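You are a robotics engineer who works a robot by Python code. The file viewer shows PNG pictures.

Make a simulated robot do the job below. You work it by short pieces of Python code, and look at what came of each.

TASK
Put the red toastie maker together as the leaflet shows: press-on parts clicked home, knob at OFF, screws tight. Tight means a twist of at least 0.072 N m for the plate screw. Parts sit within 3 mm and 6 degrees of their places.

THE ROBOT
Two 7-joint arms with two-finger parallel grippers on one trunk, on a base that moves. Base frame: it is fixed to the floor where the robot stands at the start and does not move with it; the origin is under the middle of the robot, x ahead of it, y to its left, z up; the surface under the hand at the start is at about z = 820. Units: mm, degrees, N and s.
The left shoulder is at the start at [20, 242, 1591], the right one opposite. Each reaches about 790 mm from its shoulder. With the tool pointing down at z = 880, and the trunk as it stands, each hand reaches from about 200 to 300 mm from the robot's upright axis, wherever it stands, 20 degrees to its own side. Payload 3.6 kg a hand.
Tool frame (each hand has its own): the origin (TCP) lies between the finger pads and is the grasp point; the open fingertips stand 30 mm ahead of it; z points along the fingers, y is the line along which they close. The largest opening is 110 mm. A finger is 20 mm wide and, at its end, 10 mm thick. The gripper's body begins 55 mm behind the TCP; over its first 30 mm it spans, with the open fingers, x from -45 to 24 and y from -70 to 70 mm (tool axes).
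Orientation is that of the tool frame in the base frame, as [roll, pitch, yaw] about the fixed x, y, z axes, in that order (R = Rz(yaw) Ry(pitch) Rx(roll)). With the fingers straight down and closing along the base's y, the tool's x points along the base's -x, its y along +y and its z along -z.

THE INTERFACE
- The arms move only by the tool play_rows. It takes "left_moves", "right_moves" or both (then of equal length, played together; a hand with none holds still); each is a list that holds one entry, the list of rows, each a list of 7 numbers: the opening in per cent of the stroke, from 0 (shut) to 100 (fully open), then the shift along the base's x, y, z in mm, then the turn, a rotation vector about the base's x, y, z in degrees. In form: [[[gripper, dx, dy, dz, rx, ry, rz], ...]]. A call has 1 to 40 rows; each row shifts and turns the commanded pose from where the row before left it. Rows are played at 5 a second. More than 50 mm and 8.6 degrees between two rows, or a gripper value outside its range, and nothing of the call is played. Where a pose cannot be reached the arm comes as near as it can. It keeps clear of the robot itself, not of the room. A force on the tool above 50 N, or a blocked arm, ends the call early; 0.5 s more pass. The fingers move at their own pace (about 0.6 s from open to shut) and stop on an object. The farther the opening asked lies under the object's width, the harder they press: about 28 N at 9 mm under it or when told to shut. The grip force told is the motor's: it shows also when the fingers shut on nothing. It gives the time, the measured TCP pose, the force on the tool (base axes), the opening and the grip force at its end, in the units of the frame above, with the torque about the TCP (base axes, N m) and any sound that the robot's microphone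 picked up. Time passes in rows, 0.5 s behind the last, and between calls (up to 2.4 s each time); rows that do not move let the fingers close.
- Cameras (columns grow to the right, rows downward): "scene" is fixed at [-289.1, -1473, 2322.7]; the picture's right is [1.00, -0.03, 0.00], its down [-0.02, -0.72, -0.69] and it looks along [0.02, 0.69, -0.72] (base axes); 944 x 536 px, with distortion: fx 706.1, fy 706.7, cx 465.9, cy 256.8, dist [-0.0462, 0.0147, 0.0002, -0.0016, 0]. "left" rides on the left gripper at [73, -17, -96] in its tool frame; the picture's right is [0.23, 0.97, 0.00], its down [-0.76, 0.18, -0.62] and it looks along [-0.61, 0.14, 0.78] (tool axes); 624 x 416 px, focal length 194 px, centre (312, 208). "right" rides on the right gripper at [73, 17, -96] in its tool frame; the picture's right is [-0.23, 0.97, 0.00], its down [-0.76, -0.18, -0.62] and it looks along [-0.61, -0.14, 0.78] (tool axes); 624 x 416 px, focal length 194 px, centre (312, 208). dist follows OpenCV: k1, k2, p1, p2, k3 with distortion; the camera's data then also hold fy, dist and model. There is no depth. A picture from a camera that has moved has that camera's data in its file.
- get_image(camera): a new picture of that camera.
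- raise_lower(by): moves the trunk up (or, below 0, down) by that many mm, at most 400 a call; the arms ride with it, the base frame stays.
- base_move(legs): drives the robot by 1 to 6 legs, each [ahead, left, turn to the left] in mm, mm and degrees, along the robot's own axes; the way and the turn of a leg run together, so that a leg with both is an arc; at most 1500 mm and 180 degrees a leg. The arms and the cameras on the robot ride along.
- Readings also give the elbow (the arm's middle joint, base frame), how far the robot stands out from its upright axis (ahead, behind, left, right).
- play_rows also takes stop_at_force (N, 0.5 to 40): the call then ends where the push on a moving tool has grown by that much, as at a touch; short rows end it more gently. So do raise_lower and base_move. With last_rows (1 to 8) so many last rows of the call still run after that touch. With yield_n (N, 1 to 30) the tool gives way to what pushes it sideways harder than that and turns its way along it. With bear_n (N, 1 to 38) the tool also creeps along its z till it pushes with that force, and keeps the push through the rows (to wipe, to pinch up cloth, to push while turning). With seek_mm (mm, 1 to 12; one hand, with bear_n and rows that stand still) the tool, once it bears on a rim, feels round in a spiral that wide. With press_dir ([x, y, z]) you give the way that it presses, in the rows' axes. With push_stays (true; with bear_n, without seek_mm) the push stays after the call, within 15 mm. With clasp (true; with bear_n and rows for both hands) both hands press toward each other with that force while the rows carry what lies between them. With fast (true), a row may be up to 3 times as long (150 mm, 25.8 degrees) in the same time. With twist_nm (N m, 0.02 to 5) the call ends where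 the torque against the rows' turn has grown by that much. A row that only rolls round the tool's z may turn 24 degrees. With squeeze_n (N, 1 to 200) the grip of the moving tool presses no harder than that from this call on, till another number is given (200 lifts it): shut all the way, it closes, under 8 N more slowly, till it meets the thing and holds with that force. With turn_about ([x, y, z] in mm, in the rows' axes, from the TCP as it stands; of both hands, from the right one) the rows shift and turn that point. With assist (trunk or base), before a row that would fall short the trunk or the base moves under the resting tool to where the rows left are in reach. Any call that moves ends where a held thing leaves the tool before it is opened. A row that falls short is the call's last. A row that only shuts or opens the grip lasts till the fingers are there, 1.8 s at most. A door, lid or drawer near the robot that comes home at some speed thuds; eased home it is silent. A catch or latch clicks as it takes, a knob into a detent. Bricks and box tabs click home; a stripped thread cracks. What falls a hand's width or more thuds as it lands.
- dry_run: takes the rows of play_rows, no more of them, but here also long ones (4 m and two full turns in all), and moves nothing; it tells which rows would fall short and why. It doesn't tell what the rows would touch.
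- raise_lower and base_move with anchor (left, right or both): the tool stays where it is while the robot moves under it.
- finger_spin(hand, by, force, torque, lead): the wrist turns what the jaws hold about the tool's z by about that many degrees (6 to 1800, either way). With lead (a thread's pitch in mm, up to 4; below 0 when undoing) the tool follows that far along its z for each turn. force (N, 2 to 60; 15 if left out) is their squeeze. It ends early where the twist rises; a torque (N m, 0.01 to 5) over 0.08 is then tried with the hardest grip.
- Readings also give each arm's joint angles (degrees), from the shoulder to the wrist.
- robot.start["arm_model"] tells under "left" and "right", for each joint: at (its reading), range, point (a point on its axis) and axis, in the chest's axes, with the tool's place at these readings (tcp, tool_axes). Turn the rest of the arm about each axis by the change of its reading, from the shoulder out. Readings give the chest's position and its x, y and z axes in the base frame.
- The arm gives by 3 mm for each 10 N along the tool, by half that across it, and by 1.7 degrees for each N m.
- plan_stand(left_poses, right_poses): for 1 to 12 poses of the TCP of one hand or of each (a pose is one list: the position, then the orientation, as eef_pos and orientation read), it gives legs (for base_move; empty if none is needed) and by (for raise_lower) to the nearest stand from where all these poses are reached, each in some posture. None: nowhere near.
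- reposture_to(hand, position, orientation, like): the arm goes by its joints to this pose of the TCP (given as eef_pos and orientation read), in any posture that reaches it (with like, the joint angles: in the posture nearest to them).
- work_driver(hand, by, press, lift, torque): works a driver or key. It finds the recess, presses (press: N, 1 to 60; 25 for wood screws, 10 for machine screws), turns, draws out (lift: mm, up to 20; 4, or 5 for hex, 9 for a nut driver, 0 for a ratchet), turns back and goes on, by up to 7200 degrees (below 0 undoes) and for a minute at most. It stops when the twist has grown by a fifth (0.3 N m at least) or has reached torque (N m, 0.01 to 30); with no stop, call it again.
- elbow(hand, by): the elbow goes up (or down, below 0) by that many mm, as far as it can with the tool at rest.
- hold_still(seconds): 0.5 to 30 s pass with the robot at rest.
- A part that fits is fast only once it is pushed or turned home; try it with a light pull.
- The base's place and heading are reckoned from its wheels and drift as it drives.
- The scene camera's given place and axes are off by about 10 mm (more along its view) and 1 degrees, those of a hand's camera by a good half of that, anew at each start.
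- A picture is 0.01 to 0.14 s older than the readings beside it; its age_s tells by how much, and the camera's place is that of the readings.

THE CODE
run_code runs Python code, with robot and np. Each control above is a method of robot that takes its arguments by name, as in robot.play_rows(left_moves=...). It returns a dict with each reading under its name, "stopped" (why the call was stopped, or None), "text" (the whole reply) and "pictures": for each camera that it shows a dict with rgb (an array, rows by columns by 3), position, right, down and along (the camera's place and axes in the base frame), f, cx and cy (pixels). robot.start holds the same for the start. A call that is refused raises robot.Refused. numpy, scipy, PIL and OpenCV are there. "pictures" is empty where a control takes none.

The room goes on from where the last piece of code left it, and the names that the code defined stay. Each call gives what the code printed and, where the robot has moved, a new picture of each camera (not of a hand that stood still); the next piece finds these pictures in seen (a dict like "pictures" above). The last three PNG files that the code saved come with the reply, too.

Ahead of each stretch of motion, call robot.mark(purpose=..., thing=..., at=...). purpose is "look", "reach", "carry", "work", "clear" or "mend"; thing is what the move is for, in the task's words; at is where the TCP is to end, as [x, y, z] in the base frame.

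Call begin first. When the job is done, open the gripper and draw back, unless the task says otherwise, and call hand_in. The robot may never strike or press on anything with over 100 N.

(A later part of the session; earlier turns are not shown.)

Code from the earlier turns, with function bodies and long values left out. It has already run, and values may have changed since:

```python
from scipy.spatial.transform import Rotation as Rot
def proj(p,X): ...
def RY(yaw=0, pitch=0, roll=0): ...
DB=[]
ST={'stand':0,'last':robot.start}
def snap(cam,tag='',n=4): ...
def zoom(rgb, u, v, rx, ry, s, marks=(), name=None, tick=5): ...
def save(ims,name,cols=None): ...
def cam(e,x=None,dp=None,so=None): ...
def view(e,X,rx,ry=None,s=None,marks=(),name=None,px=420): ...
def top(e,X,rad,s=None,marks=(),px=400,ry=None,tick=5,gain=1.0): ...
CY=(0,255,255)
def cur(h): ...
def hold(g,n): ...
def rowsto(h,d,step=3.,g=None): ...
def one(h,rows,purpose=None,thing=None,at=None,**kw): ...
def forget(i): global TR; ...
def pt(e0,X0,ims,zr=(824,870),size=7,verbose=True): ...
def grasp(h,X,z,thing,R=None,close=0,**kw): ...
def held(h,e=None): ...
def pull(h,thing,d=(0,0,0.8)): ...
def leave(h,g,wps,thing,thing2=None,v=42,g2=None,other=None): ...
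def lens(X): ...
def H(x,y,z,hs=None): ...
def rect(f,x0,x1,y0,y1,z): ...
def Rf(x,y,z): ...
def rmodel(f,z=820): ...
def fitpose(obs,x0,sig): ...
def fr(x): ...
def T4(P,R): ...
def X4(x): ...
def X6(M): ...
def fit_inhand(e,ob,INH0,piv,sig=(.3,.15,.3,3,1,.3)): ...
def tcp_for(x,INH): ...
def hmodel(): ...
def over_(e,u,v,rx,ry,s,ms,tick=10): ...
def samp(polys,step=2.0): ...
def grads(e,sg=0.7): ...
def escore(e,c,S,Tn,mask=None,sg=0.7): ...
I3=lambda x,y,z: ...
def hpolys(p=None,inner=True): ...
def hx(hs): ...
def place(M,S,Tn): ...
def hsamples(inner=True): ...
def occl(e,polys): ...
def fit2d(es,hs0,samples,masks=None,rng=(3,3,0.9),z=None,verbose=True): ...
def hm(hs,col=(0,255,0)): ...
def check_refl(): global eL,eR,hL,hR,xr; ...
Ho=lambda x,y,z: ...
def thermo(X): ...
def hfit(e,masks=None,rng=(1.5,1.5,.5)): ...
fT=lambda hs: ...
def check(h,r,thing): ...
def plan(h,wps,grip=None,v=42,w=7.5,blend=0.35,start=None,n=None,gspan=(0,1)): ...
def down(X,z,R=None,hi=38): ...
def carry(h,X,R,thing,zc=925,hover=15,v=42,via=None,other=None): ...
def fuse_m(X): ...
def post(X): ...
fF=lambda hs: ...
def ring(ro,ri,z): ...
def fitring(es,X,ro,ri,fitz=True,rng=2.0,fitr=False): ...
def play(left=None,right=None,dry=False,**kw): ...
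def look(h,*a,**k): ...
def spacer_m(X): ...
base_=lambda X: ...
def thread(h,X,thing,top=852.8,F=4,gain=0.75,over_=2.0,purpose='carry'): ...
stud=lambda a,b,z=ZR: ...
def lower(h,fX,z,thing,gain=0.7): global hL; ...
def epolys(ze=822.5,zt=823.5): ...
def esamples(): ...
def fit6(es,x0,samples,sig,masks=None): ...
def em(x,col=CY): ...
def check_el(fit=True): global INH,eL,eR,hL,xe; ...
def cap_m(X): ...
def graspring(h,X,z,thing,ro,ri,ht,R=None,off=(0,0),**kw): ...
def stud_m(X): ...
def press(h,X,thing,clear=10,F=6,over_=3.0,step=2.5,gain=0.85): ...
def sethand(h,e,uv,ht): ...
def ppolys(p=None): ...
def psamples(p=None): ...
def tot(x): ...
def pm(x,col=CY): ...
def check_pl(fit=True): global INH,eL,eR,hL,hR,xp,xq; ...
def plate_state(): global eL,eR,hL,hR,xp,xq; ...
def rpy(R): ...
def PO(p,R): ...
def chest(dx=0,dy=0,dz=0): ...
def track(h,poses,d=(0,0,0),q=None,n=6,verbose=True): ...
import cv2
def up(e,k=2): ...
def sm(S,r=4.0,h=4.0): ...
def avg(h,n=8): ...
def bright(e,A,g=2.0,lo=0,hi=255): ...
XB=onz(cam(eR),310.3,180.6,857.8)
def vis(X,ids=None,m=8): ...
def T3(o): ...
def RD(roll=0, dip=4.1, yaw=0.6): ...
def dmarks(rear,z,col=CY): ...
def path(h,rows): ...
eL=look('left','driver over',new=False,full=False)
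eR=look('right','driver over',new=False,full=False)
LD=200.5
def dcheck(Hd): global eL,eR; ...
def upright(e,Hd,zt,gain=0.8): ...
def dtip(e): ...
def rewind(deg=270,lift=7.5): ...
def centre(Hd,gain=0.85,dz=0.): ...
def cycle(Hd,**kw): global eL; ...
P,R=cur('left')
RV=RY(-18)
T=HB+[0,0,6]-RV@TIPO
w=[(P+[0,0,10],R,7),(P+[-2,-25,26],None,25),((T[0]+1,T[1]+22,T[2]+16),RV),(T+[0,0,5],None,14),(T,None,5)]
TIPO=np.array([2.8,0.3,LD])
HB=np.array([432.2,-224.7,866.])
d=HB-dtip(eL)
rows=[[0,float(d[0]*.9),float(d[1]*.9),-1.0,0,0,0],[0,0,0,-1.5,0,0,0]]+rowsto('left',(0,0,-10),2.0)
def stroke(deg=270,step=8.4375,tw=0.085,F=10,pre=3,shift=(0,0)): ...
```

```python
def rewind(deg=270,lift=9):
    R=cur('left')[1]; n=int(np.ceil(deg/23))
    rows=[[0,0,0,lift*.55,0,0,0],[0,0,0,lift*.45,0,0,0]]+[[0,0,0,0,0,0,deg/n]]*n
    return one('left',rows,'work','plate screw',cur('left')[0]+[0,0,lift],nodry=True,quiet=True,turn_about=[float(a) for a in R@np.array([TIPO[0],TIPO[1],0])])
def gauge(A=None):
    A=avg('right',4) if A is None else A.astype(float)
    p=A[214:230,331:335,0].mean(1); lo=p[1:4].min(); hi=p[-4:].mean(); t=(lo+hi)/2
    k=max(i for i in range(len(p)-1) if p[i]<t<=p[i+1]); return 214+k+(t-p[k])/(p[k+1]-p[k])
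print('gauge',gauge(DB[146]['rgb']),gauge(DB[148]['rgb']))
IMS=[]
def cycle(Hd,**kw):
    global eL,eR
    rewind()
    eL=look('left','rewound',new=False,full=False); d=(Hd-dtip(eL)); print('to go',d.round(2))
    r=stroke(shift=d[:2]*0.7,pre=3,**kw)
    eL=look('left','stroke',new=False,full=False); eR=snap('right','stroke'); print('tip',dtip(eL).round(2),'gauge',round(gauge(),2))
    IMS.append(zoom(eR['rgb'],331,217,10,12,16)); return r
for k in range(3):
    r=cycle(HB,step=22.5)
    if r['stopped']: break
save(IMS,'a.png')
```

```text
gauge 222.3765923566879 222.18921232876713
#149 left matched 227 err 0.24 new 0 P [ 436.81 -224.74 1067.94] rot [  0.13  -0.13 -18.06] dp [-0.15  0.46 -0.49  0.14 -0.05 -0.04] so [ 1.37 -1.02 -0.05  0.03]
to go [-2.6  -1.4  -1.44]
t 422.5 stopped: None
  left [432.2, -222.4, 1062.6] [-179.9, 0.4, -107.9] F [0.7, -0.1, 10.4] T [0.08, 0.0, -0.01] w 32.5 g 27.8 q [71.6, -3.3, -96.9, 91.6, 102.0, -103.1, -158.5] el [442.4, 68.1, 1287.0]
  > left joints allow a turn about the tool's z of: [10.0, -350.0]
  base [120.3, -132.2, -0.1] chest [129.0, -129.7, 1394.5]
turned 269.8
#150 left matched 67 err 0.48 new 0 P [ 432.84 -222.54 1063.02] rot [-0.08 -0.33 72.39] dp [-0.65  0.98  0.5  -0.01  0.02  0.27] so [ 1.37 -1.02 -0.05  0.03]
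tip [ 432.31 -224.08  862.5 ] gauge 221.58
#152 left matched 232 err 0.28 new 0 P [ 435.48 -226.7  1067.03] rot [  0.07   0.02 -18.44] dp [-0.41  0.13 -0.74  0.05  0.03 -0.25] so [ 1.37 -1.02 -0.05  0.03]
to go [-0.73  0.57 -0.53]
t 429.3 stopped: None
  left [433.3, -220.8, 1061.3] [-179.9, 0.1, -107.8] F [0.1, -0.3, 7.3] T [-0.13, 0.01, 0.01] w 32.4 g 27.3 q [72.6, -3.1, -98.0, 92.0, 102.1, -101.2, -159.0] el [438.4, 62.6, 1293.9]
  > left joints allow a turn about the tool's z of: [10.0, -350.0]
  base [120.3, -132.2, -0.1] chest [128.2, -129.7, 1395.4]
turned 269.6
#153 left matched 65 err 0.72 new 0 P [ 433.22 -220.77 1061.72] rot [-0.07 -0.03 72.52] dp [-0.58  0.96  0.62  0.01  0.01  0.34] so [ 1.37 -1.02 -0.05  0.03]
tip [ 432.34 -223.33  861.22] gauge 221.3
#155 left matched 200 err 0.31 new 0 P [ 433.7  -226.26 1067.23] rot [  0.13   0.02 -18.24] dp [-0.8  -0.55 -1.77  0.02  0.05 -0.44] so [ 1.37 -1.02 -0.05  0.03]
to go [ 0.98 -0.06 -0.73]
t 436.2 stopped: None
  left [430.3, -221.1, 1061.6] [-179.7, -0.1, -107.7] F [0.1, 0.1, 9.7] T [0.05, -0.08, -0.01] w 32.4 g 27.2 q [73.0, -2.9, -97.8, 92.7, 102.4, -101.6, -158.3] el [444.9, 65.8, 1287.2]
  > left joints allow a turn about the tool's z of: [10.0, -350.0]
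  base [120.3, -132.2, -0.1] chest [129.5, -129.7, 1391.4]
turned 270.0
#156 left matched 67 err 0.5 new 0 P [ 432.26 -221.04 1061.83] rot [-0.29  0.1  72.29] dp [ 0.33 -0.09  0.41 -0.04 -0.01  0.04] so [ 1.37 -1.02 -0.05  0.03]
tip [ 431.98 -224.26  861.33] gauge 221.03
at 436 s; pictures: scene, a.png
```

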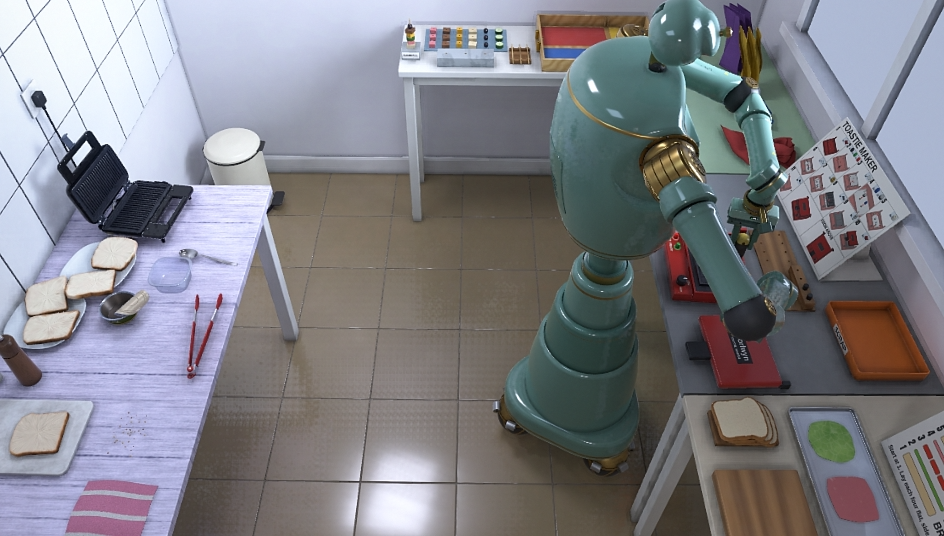

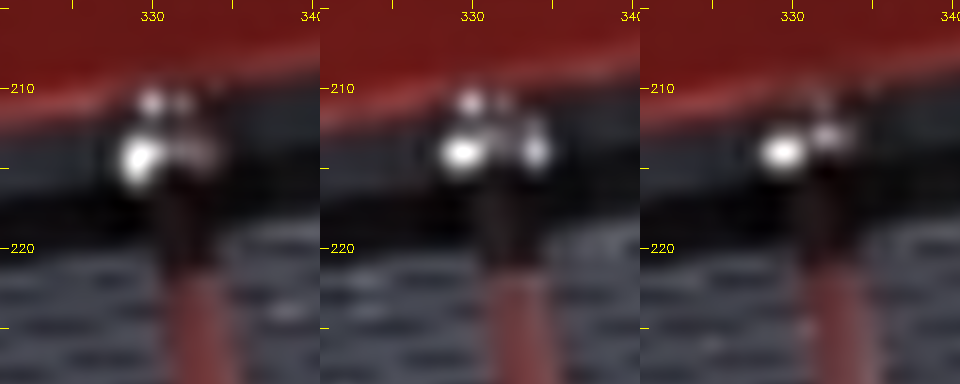

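```python
IMS=[]
for st in (22.5,22.5,8.4375,8.4375):
    r=cycle(HB,step=st)
    if r['stopped']: break
save(IMS,'a.png')
```

```text
#158 left matched 225 err 0.35 new 0 P [ 433.95 -225.94 1068.34] rot [  0.27  -0.11 -18.08] dp [ 1.39 -0.31  1.08  0.04 -0.08  0.06] so [ 1.37 -1.02 -0.05  0.03]
to go [ 0.18 -0.68 -1.84]
t 443.1 stopped: None
  left [431.4, -220.1, 1060.6] [-179.6, 0.0, -107.8] F [0.3, 0.4, 9.3] T [0.05, -0.22, -0.01] w 32.4 g 27.0 q [73.0, -3.1, -98.3, 92.5, 102.1, -101.0, -158.5] el [437.6, 67.5, 1292.0]
  > left joints allow a turn about the tool's z of: [10.0, -350.0]
  base [120.3, -132.2, -0.1] chest [128.8, -130.3, 1393.0]
turned 269.7
#159 left matched 67 err 0.54 new 0 P [ 432.17 -220.69 1061.1 ] rot [-0.37 -0.02 72.41] dp [ 0.06  0.68  0.25  0.02 -0.01  0.19] so [ 1.37 -1.02 -0.05  0.03]
tip [ 432.28 -223.57  860.6 ] gauge 220.63
#161 left matched 195 err 0.35 new 0 P [ 434.49 -227.18 1066.38] rot [ -0.08   0.04 -18.01] dp [ 0.34 -0.37  0.93  0.01 -0.04 -0.16] so [ 1.37 -1.02 -0.05  0.03]
to go [0.48 1.55 0.12]
t 449.9 stopped: None
  left [430.8, -221.9, 1060.0] [-179.9, 0.2, -107.8] F [0.2, 0.5, 8.1] T [0.12, 0.05, -0.02] w 32.4 g 26.8 q [72.6, -3.1, -97.5, 92.2, 102.4, -102.1, -158.4] el [441.7, 66.8, 1287.5]
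  > left joints allow a turn about the tool's z of: [10.0, -350.0]
  base [120.3, -132.2, -0.1] chest [129.9, -130.0, 1390.5]
turned 270.0
#162 left matched 67 err 1.18 new 0 P [ 432.75 -220.91 1060.34] rot [-0.08 -0.16 72.52] dp [-0.18  0.91  0.25  0.    0.01  0.32] so [ 1.37 -1.02 -0.05  0.03]
tip [ 432.08 -223.03  859.84] gauge 220.33
#164 left matched 236 err 0.28 new 0 P [ 435.78 -224.92 1066.2 ] rot [ -0.06  -0.03 -18.01] dp [ 0.4  -0.99 -0.66 -0.02 -0.01 -0.16] so [ 1.37 -1.02 -0.05  0.03]
to go [-1.03 -0.71  0.3 ]
t 459.1 stopped: stopped in row 27 (left hand): the torque grew by the amount asked; the commanded pose is now the measured one
  left [428.7, -222.5, 1059.6] [-179.9, 0.2, -28.4] F [-0.2, -0.7, -0.8] T [0.03, 0.0, 0.02] w 32.4 g 27.5 q [79.2, -4.7, -104.2, 92.4, 104.8, -93.0, -80.6] el [447.9, 55.9, 1319.9]
  > left joints allow a turn about the tool's z of: [90.0, -270.0]
  > stopped in row 27 (left hand): the torque grew by the amount asked; the commanded pose is now the measured one
  base [120.3, -132.2, -0.1] chest [129.8, -131.0, 1391.6]
turned 190.6
#165 left matched 173 err 0.25 new 0 P [ 429.93 -223.32 1059.29] rot [ -0.1   -0.22 151.54] dp [-0.4   0.32 -0.17  0.04  0.02 -0.06] so [ 1.37 -1.02 -0.05  0.03]
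tip [ 431.75 -224.24  858.78] gauge 220.26
at 459 s; pictures: scene, left, a.png
```

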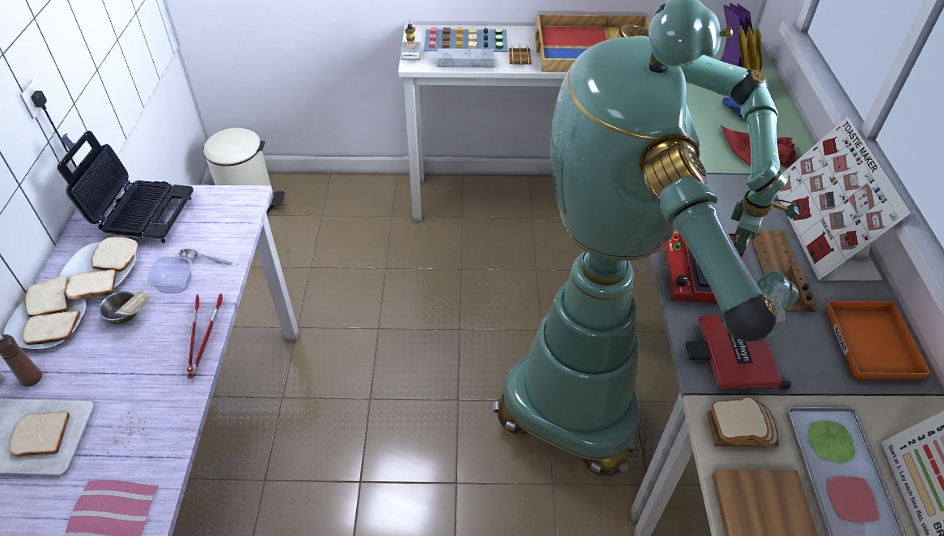

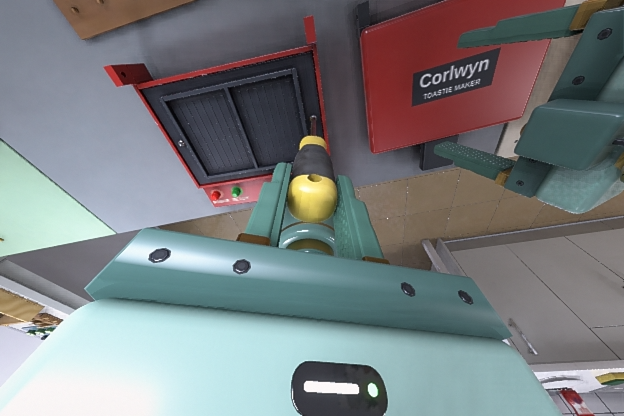

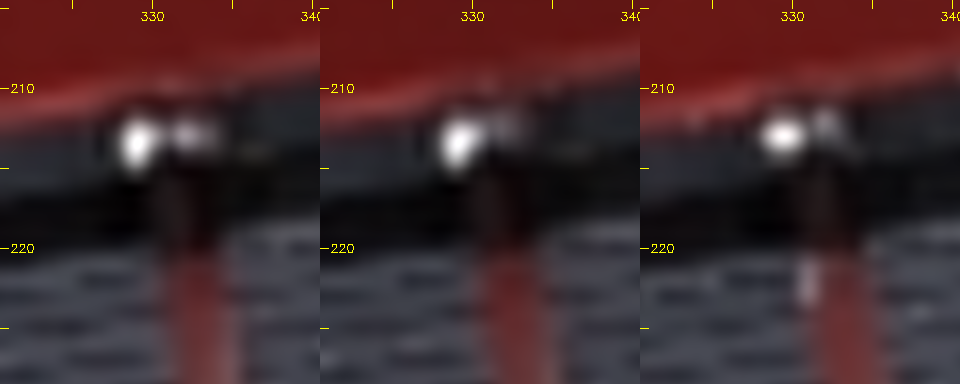

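```python
r=stroke(deg=60,step=2,tw=0.095,pre=3)
dcheck(HB-[0,0,4])
```

```text
t 460.9 stopped: stopped in row 7 (left hand): the torque grew by the amount asked; the commanded pose is now the measured one
  left [428.9, -222.6, 1059.5] [-179.9, 0.3, -32.9] F [-0.8, 0.0, 0.1] T [0.01, 0.05, 0.01] w 32.4 g 26.6 q [78.9, -4.7, -103.8, 92.2, 104.8, -93.6, -85.0] el [449.9, 57.0, 1316.9]
  > left joints allow a turn about the tool's z of: [90.0, -280.0]
  > stopped in row 7 (left hand): the torque grew by the amount asked; the commanded pose is now the measured one
  base [120.3, -132.2, -0.1] chest [129.6, -131.0, 1391.6]
turned 4.5
#167 left matched 196 err 0.28 new 0 P [ 429.89 -223.33 1059.21] rot [ -0.15  -0.27 147.07] dp [-0.22  0.4  -0.03  0.08 -0.    0.01] so [ 1.37 -1.02 -0.05  0.03]
#168 right matched 171 err 0.16 new 0 P [ 424.24 -385.44  950.2 ] rot [  0.07 -22.18  84.75] dp [-0.07 -0.77 -0.08 -0.01 -0.    0.06] so [ 1.37 -1.02 -0.05  0.03]
tip [ 431.58 -224.15  858.69] to go [ 0.62 -0.55  3.31]
at 461 s; pictures: scene, left, a.png
```

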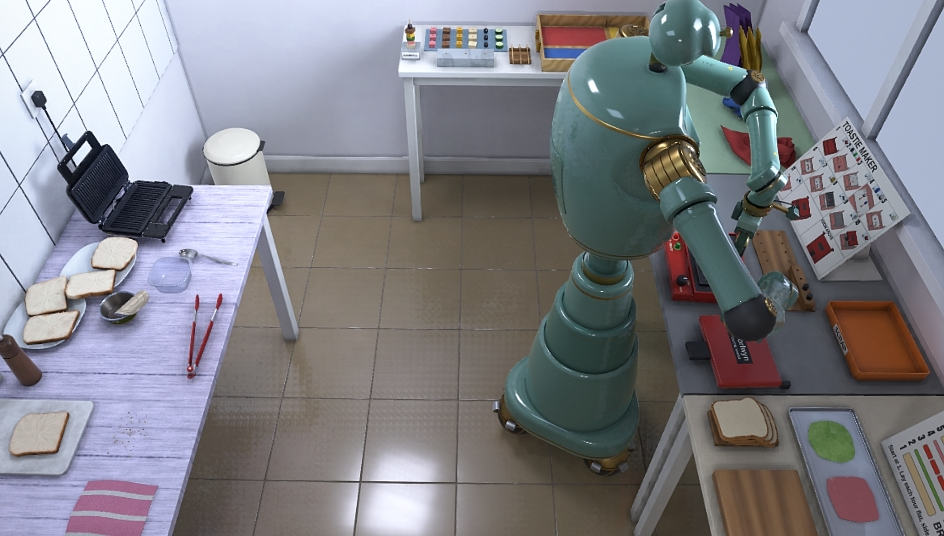

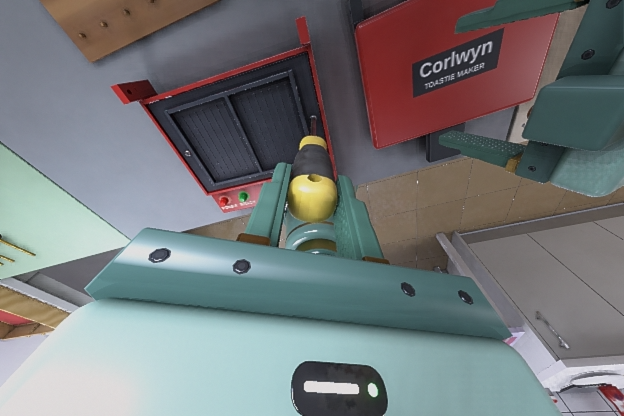

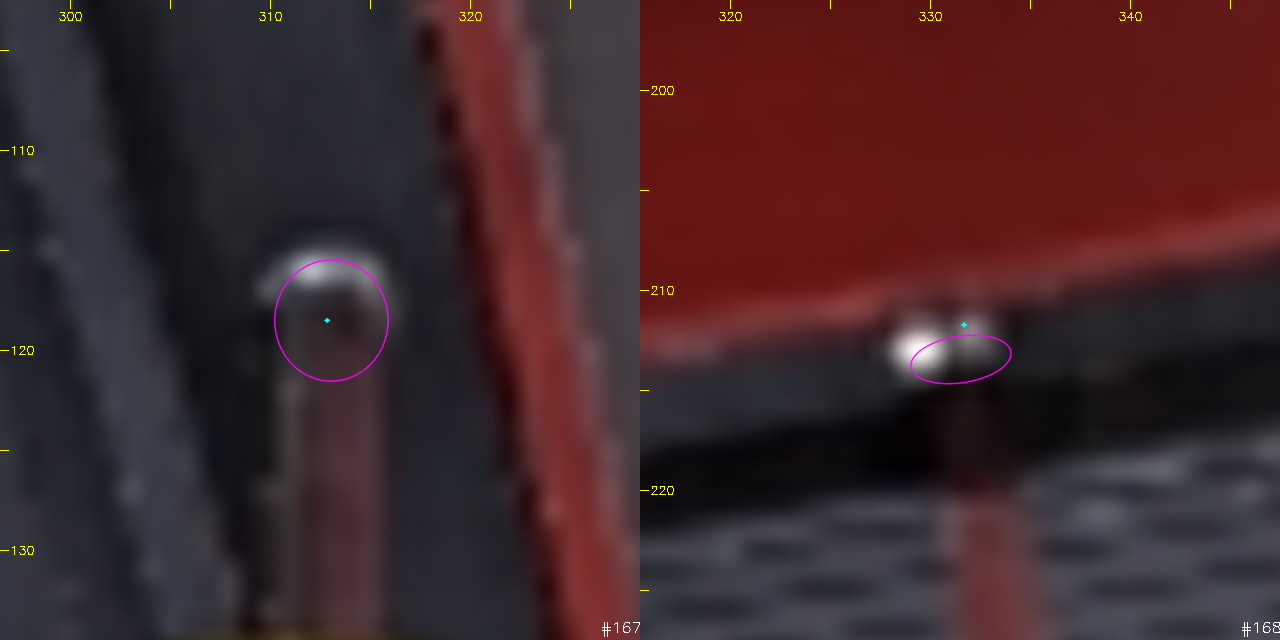

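```python
print(vis((430,-410,854))); print(vis((515,-315,840))); print(vis((515,-505,840))); print(vis((320,-410,846)))
ids=[145,139,141,167,165,99]
save([top(DB[i],(415,-410,854),135,ry=135,px=640,tick=10) for i in ids],'a.png',3)
```

```text
[(1, 643), (2, 472), (4, 356), (7, 323), (9, 193), (13, 316), (14, 308), (15, 247), (17, 220), (20, 431), (29, 219), (31, 219), (33, 219), (36, 219), (60, 243), (70, 268), (71, 262), (72, 257), (73, 256), (74, 256), (77, 296), (78, 198), (89, 198), (91, 197), (93, 197), (95, 198), (97, 198), (99, 198), (117, 178), (121, 178), (123, 177), (125, 178), (127, 178), (129, 178), (131, 177), (133, 178), (135, 178), (137, 178), (139, 516), (140, 177), (141, 521), (142, 177), (143, 373), (144, 178), (145, 366), (146, 177), (148, 178), (149, 370), (151, 178), (152, 369), (154, 178), (155, 369), (157, 178), (158, 370), (160, 178), (161, 368), (163, 177), (164, 369), (165, 351), (166, 177), (167, 348), (168, 177)]
[(1, 618), (2, 498), (3, 524), (4, 385), (6, 468), (7, 376), (9, 285), (10, 372), (13, 336), (14, 329), (15, 267), (17, 227), (29, 227), (31, 227), (33, 227), (36, 227), (38, 304), (39, 293), (52, 149), (53, 139), (54, 223), (55, 212), (58, 171), (59, 160), (68, 172), (69, 165), (70, 233), (71, 225), (72, 218), (73, 218), (74, 219), (77, 298), (78, 229), (81, 368), (82, 360), (89, 229), (90, 283), (91, 229), (92, 278), (93, 229), (94, 277), (95, 229), (96, 277), (97, 230), (98, 277), (99, 230), (101, 261), (111, 199), (112, 188), (113, 183), (114, 332), (116, 677), (117, 273), (120, 498), (121, 273), (122, 493), (123, 273), (125, 273), (127, 273), (128, 439), (129, 273), (130, 433), (131, 273), (133, 273), (134, 435), (135, 273), (137, 273), (138, 436), (139, 468), (140, 273), (141, 472), (142, 273), (143, 375), (144, 273), (145, 367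), (146, 273), (147, 332), (148, 273), (149, 370), (150, 330), (151, 273), (152, 369), (153, 330), (154, 273), (155, 370), (156, 330), (157, 273), (158, 371), (159, 330), (160, 273), (161, 369), (162, 328), (163, 273), (164, 369), (165, 323), (166, 272), (167, 321), (168, 273)]
[(1, 746), (2, 562), (4, 465), (7, 421), (13, 437), (14, 431), (15, 342), (17, 283), (29, 282), (31, 282), (33, 283), (36, 282), (42, 420), (43, 416), (60, 161), (61, 146), (70, 375), (71, 370), (72, 366), (73, 365), (74, 366), (77, 416), (78, 260), (89, 260), (91, 260), (93, 260), (95, 260), (97, 260), (99, 260), (143, 461), (145, 455), (149, 458), (152, 457), (155, 458), (158, 458), (161, 456), (164, 457)]
[(2, 447), (4, 319), (7, 281), (9, 142), (12, 156), (13, 269), (51, 613), (63, 614), (65, 614), (67, 614), (77, 268), (117, 197), (121, 197), (123, 196), (125, 197), (127, 197), (129, 197), (131, 196), (133, 197), (135, 197), (137, 197), (139, 522), (140, 196), (141, 528), (142, 196), (143, 375), (144, 197), (145, 369), (146, 196), (148, 196), (149, 373), (151, 196), (152, 371), (154, 196), (155, 371), (157, 196), (158, 372), (160, 196), (161, 370), (163, 196), (164, 371), (165, 395), (166, 196), (167, 391), (168, 196)]
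at 461 s; pictures: a.png
```

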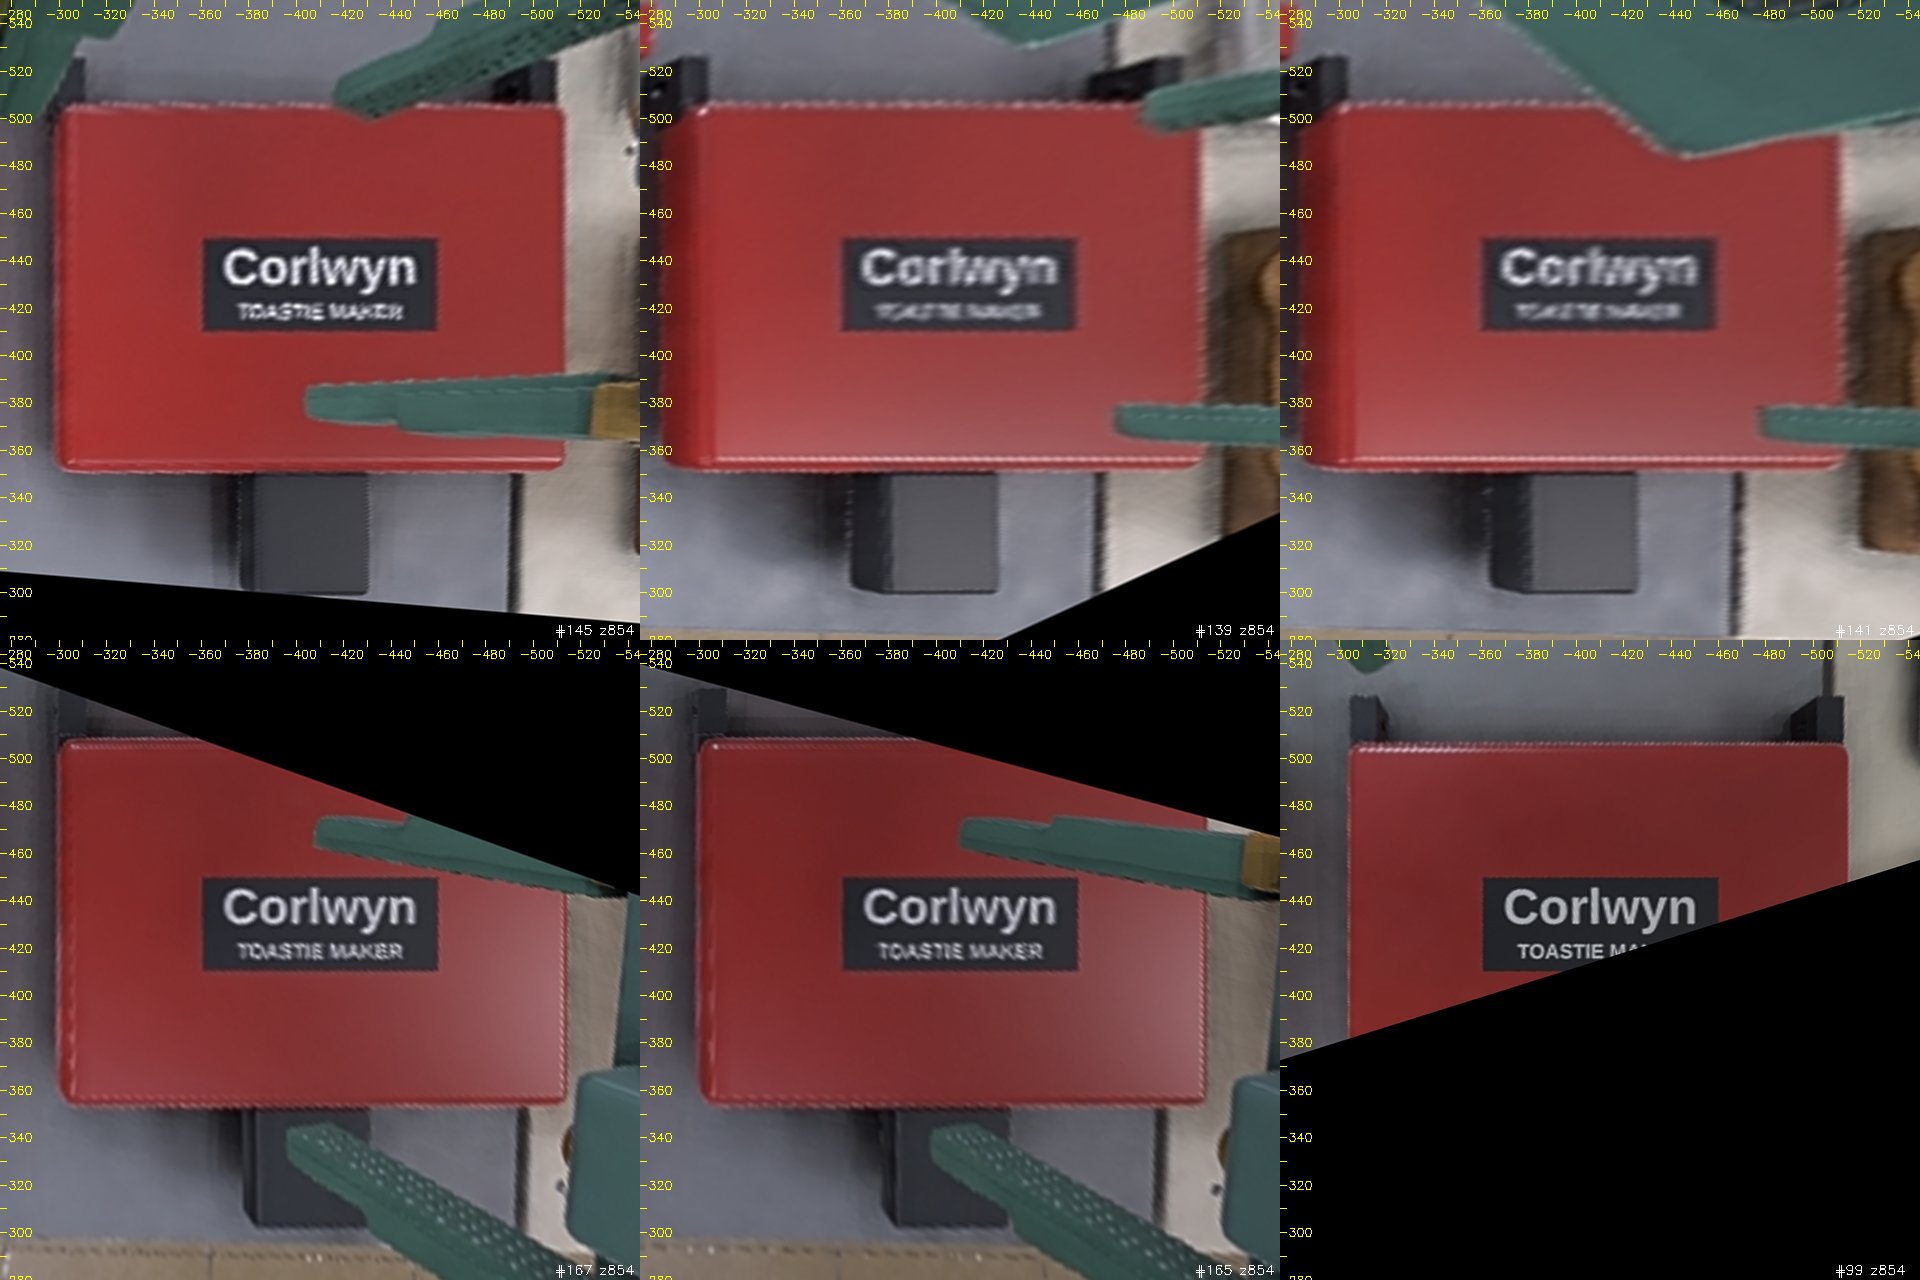

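```python
ids=[98,96,90,128,130,101,52,53,58,59,68,69]
save([view(DB[i],(517,-310,838),26,px=320) for i in ids],'a.png',6)
ids=[60,61,99,29,42,70,111,113,117,145,139,130]
save([view(DB[i],(517,-508,838) if k<6 else (517,-310,838),26,px=320) for k,i in enumerate(ids)],'b.png',6)
EL=H(91,115,876); ER=H(91,-115,876)
print([a for a in vis(EL) if a[0]>47]); print([a for a in vis(ER) if a[0]>47])
```

```text
[(50, 202), (51, 249), (63, 249), (65, 249), (67, 249), (70, 249), (71, 243), (72, 238), (73, 240), (74, 240), (78, 409), (85, 137), (89, 408), (91, 408), (93, 408), (95, 409), (97, 409), (99, 409), (106, 198), (107, 188), (108, 183), (114, 424), (116, 453), (117, 519), (118, 421), (119, 421), (120, 315), (121, 519), (122, 308), (123, 519), (124, 297), (125, 519), (126, 300), (127, 519), (128, 330), (129, 519), (130, 323), (131, 519), (132, 294), (133, 519), (134, 325), (135, 519), (136, 294), (137, 519), (138, 326), (139, 322), (140, 519), (141, 320), (142, 519), (143, 400), (144, 519), (145, 392), (146, 519), (147, 413), (148, 519), (149, 395), (150, 415), (151, 519), (152, 395), (153, 412), (154, 519), (155, 396), (156, 413), (157, 519), (158, 397), (159, 412), (160, 519), (161, 396), (162, 412), (163, 519), (164, 394), (165, 362), (166, 519), (167, 365), (168, 519)]
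[(52, 144), (53, 135), (54, 201), (55, 193), (56, 112), (57, 103), (58, 143), (59, 133), (62, 154), (64, 152), (66, 144), (70, 180), (71, 172), (72, 166), (73, 166), (74, 166), (78, 230), (89, 229), (91, 229), (93, 229), (95, 230), (97, 230), (99, 230), (101, 187), (111, 185), (112, 176), (113, 172), (114, 307), (116, 615), (117, 310), (120, 423), (121, 310), (122, 419), (123, 310), (125, 310), (127, 310), (128, 375), (129, 310), (130, 368), (131, 309), (133, 310), (134, 370), (135, 310), (137, 310), (138, 371), (139, 399), (140, 310), (141, 403), (142, 310), (143, 334), (144, 310), (145, 326), (146, 310), (147, 302), (148, 310), (149, 329), (150, 302), (151, 310), (152, 329), (153, 300), (154, 310), (155, 330), (156, 301), (157, 310), (158, 331), (159, 300), (160, 310), (161, 329), (162, 299), (163, 309), (164, 328), (165, 279), (166, 309), (167, 279), (168, 310)]
at 461 s; pictures: a.png, b.png
```

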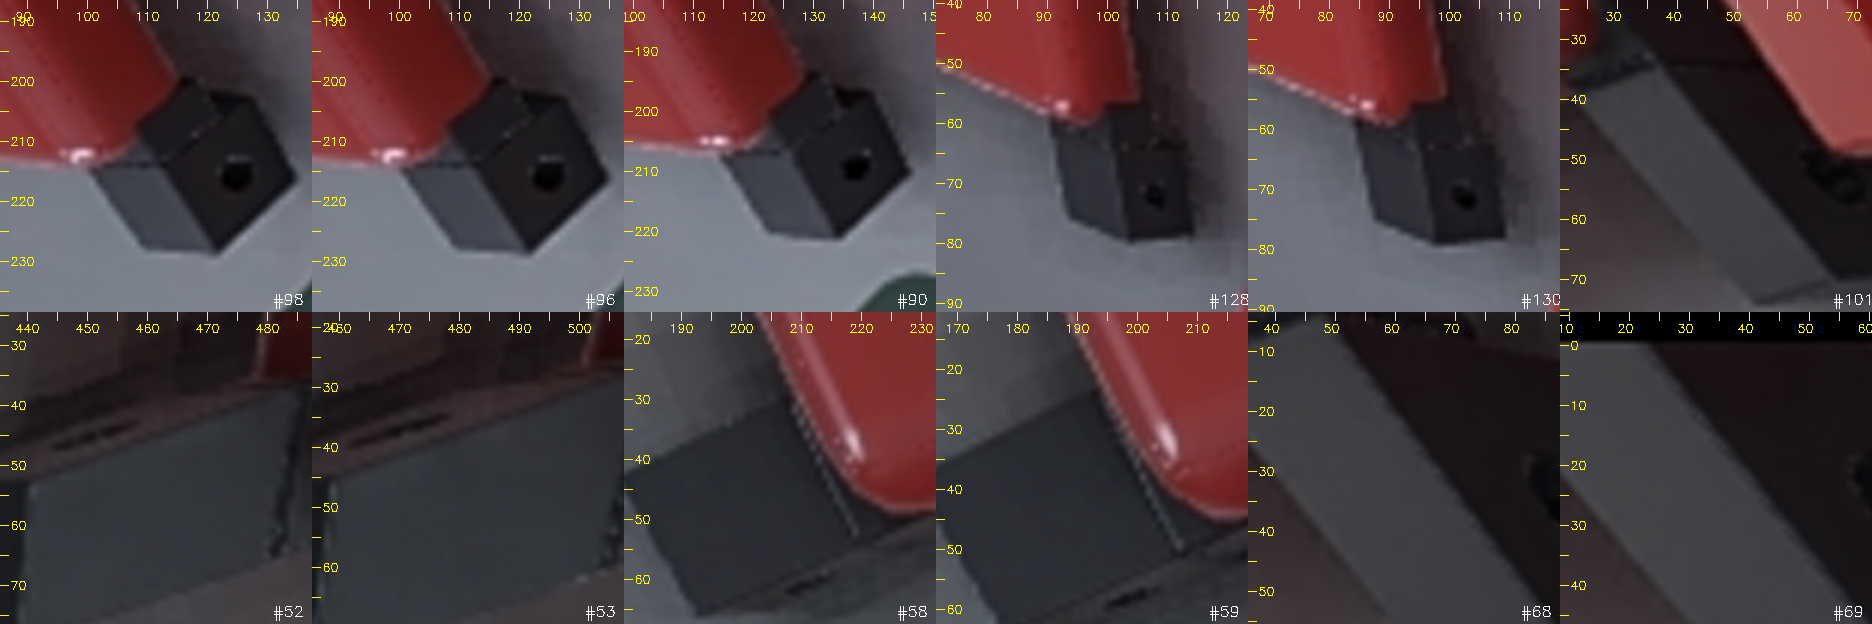

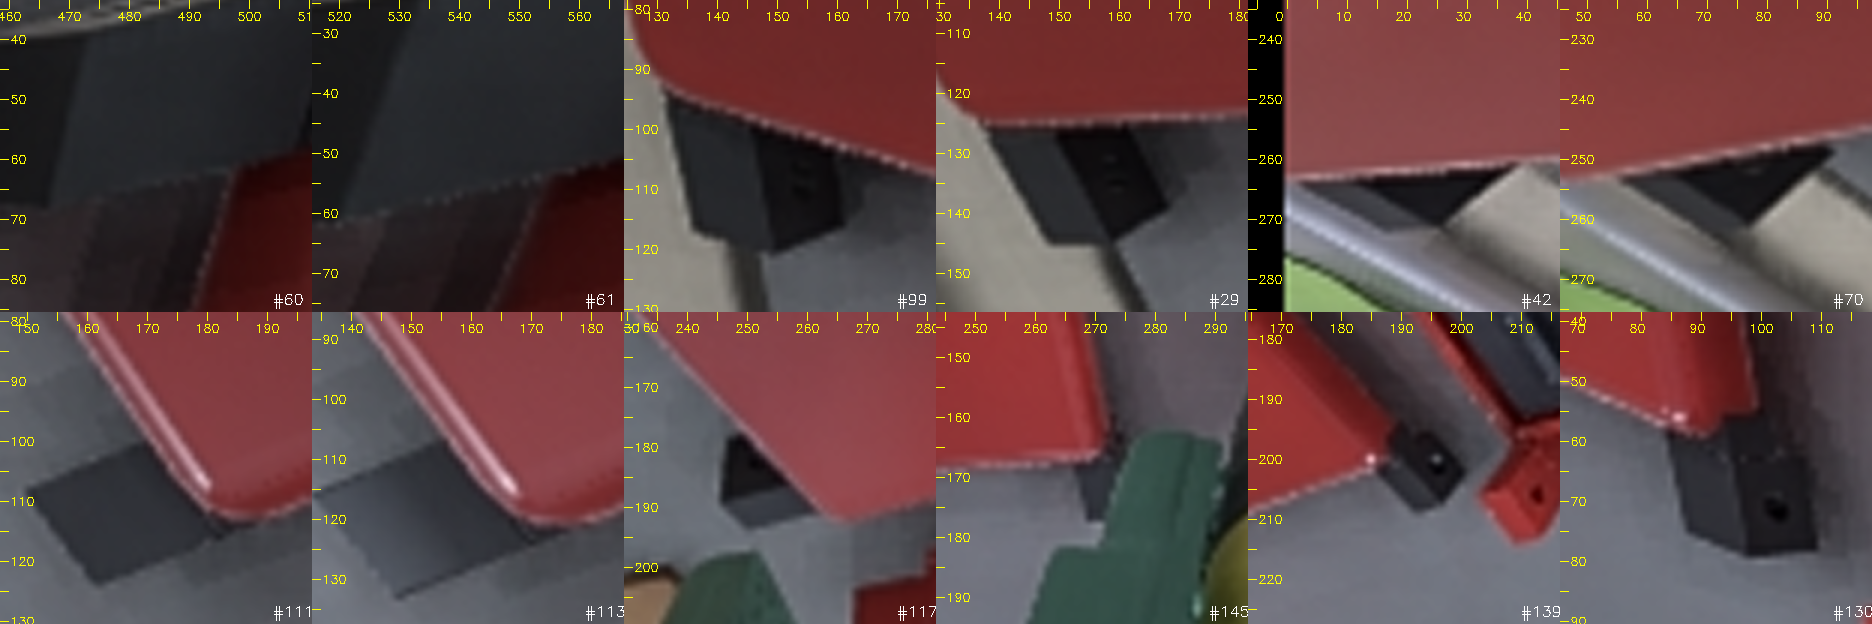

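```python
def plane(e,O,U,V,u0,u1,v0,v1,s=8,gain=1.0,marks=(),tick=5):
    """point = O+u*U+v*V ; right=u, up=v"""
    c=cam(e); O,U,V=[np.array(a,float) for a in (O,U,V)]
    us=u0+(np.arange(int((u1-u0)*s))+.5)/s; vs=v1-(np.arange(int((v1-v0)*s))+.5)/s
    B,A=np.meshgrid(vs,us,indexing='ij'); uv=proj(c,O+A[...,None]*U+B[...,None]*V).astype(np.float32)
    im=cv2.remap(e['rgb'],uv[...,0],uv[...,1],cv2.INTER_CUBIC)
    if gain!=1: im=(255*(im/255.)**(1/gain)).astype(np.uint8)
    for a in np.arange(np.ceil(u0/tick)*tick,u1,tick):
        r=int((a-u0)*s); cv2.line(im,(r,0),(r,6),(255,255,0),1)
        if a%(2*tick)==0: cv2.putText(im,'%d'%a,(r-12,18),0,0.4,(255,255,0),1)
    for a in np.arange(np.ceil(v0/tick)*tick,v1,tick):
        r=int((v1-a)*s); cv2.line(im,(0,r),(6,r),(255,255,0),1)
        if a%(2*tick)==0: cv2.putText(im,'%d'%a,(8,r+4),0,0.4,(255,255,0),1)
    for (a,b,r) in marks: cv2.circle(im,(int((a-u0)*s*16),int((v1-b)*s*16)),int(r*s*16),CY,1,cv2.LINE_AA,4)
    cv2.putText(im,'#%d'%e['id'],(im.shape[1]-45,im.shape[0]-6),0,0.45,(255,255,255),1)
    return im
EX,EY,EZ=np.eye(3)
save([plane(DB[i],(0,-305,0),EX,EZ,490,538,815,863,8,1.8) for i in (98,90,130,139,101)]+[plane(DB[i],(0,-504.5,0),EX,EZ,490,538,815,863,8,1.8) for i in (99,29,70,143,145)],'a.png',5)
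hx=H(1,0,0)-H(0,0,0); hy=H(0,1,0)-H(0,0,0)
save([plane(DB[i],H(0,y,0),hx,EZ,65,113,848,896,8,1.5) for i,y in ((106,110.2),(108,110.2),(85,110.2),(117,110.2),(116,119.9),(111,-119.9),(113,-119.9),(99,-119.9),(101,-110.2),(139,-110.2))],'b.png',5)
```

```text
at 461 s; pictures: a.png, b.png
```

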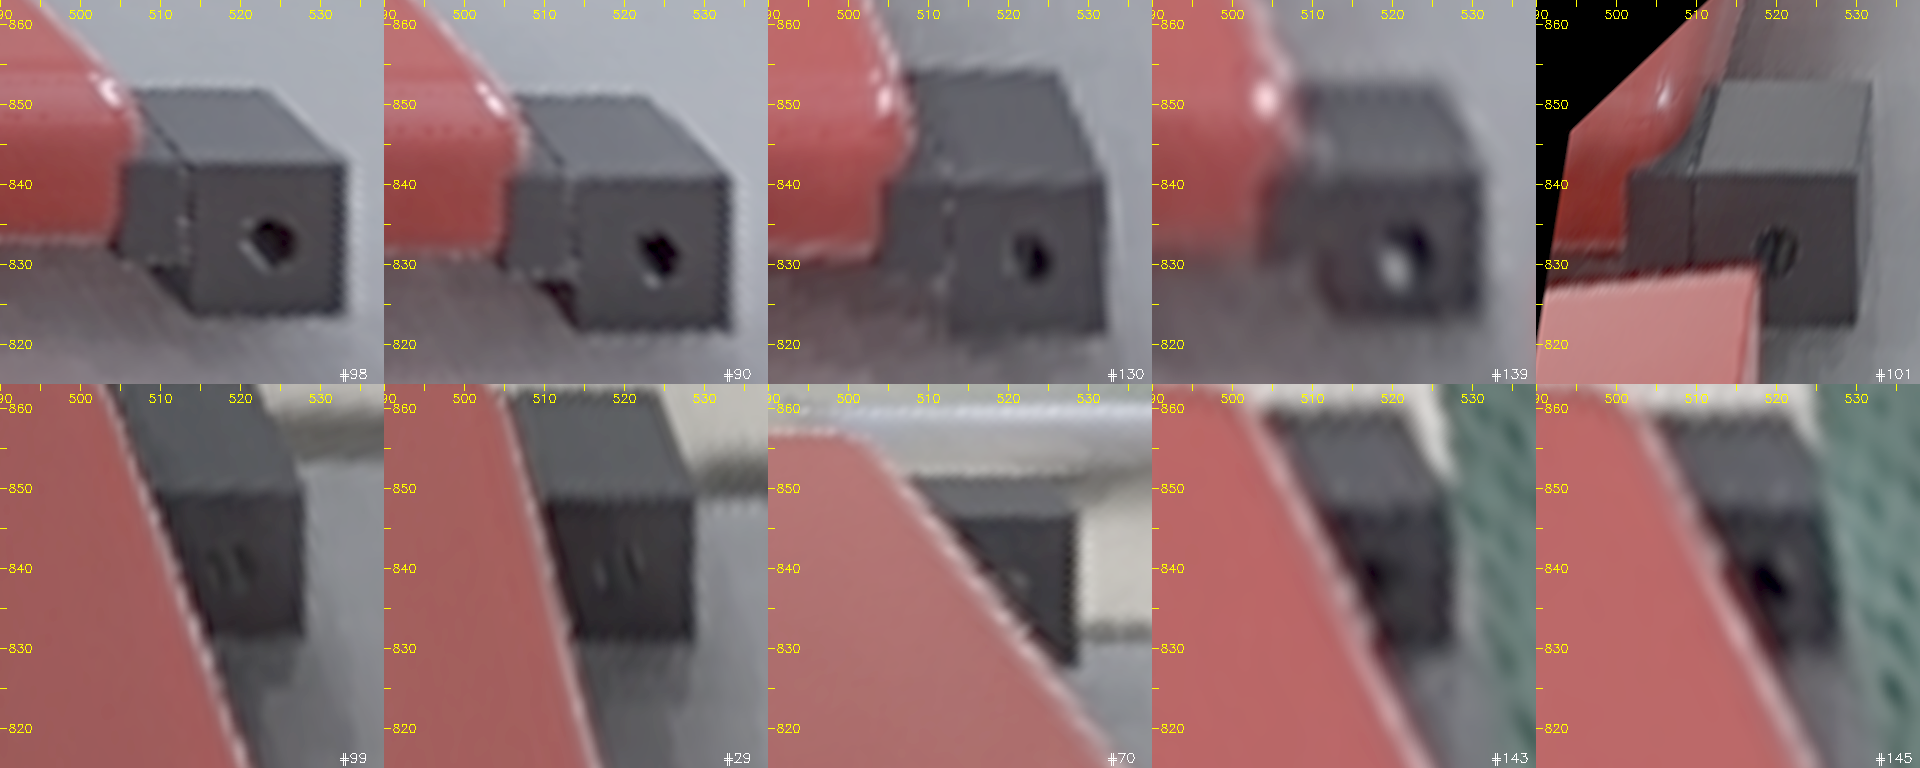

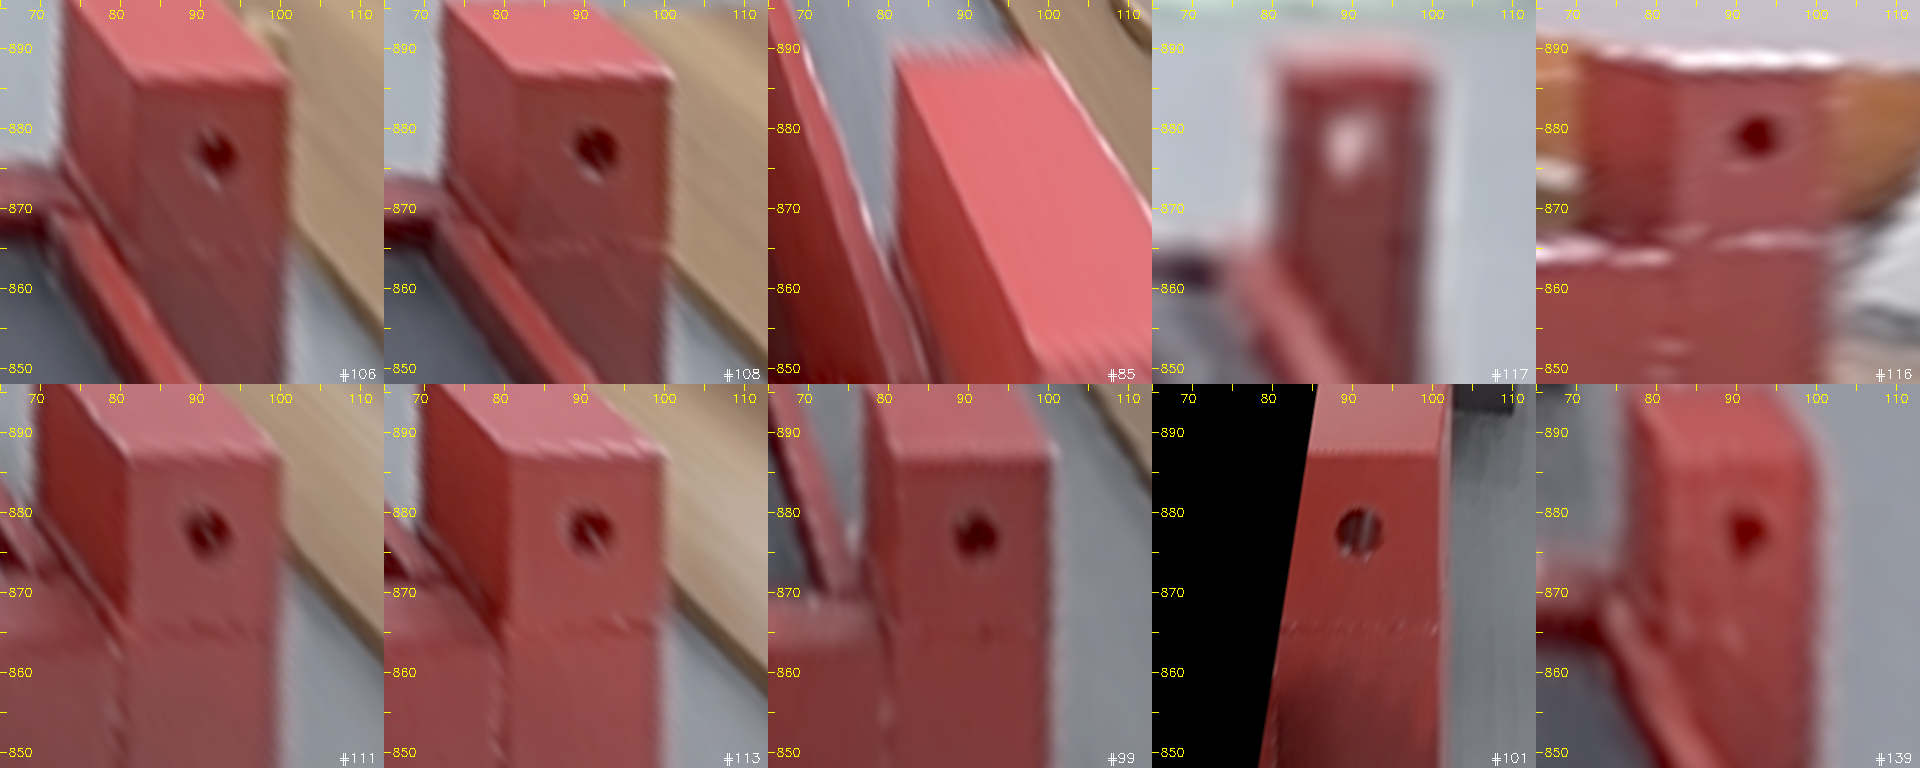

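```python
print(DB[90].keys())
save([plane(DB[i],(0,-385,0),EX,EZ,285,375,815,863,7,2.0) for i in (139,141,145,165,12,13)]+[plane(DB[i],(0,-435,0),EX,EZ,285,375,815,863,7,2.0) for i in (117,)],'a.png',3)
def longrows(h,wps):
    P,R=cur(h); rows=[]
    for p,Rn in wps:
        p=np.array(p,float); rows.append([50.]+[float(a) for a in p-P]+[float(a) for a in Rot.from_matrix(Rn@R.T).as_rotvec(degrees=True)]); P,R=p,Rn
    return rows
for yaw,pit in ((0,0),(0,15),(0,30),(0,-30),(180,0),(180,-15),(180,-30),(180,-45)):
    R0=RY(yaw if yaw==0 else 179.9,pit); tip=np.array([340,-410,829.]); G=tip-R0[:,2]*30
    Rz=Rot.from_euler('z',-5.3,degrees=True).as_matrix(); G2=H(0,0,862.5)+Rz@(G-[430,-410,819.8])
    w=[(G+[0,0,60],R0),(G,R0),(G+[0,0,85],R0),(G2+[0,0,42],Rz@R0),(G2,Rz@R0)]
    print(yaw,pit,robot.dry_run(right_moves=[longrows('right',w)])['text'])
```

```text
dict_keys(['position', 'right', 'down', 'along', 'f', 'cx', 'cy', 'age_s', 'rgb', 'cam', 'stand', 'tag', 'P', 'R', 'q', 'w', 'chest', 'chestR', 'id', 'Pf', 'Rf', 'dp', 'mask', 'g', 'used', 'gr0.7'])
0 0 right hand would fall short: row 4, 5 (row 4: the arm would meet the other arm; short by 177.0 mm and 4.0 degrees; another posture of the arm reaches the last pose; with assist the robot looks for a place from which the rows are in reach)
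0 15 right hand would fall short: row 4 (row 4: the arm would meet the robot's body; short by 84.0 mm and 2.0 degrees; another posture of the arm reaches the last pose; with assist the robot looks for a place from which the rows are in reach)
0 30 right hand would fall short: row 4, 5 (row 4: the arm would meet the robot's body; short by 170.0 mm and 3.0 degrees; the last pose is in reach with the trunk moved by 50.0 mm; with assist the robot looks for a place from which the rows are in reach)
0 -30 right hand would fall short: row 4, 5 (row 4: the arm would meet the other arm; short by 206.0 mm and 4.0 degrees; no clear posture reaches the last pose from here; it does with the base 100.0 mm ahead and 0.0 to the left; it does with the tool turned by [20.0, 19.0, -11.0] degrees about the base axes; with assist the robot looks for a place from which the rows are in reach)
180 0 right hand would fall short: row 4, 5 (row 4: the arm would meet the other arm; short by 175.0 mm and 4.0 degrees; another posture of the arm reaches the last pose; with assist the robot looks for a place from which the rows are in reach)
180 -15 right hand would fall short: row 4 (row 4: the arm would meet the robot's body; short by 71.0 mm and 1.0 degrees; another posture of the arm reaches the last pose; with assist the robot looks for a place from which the rows are in reach)
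180 -30 right hand would fall short: row 4, 5 (row 4: the arm would meet the robot's body; short by 154.0 mm and 3.0 degrees; the last pose is in reach with the trunk moved by 50.0 mm; with assist the robot looks for a place from which the rows are in reach)
180 -45 right hand would fall short: row 4, 5 (row 4: the arm would meet the robot's body; short by 143.0 mm and 3.0 degrees; no clear posture reaches the last pose from here; it does with the base -71.0 mm ahead and 71.0 to the left; it does with the tool turned by [-6.0, 11.0, -8.0] degrees about the base axes; with assist the robot looks for a place from which the rows are in reach)
at 461 s; pictures: scene, a.png
```

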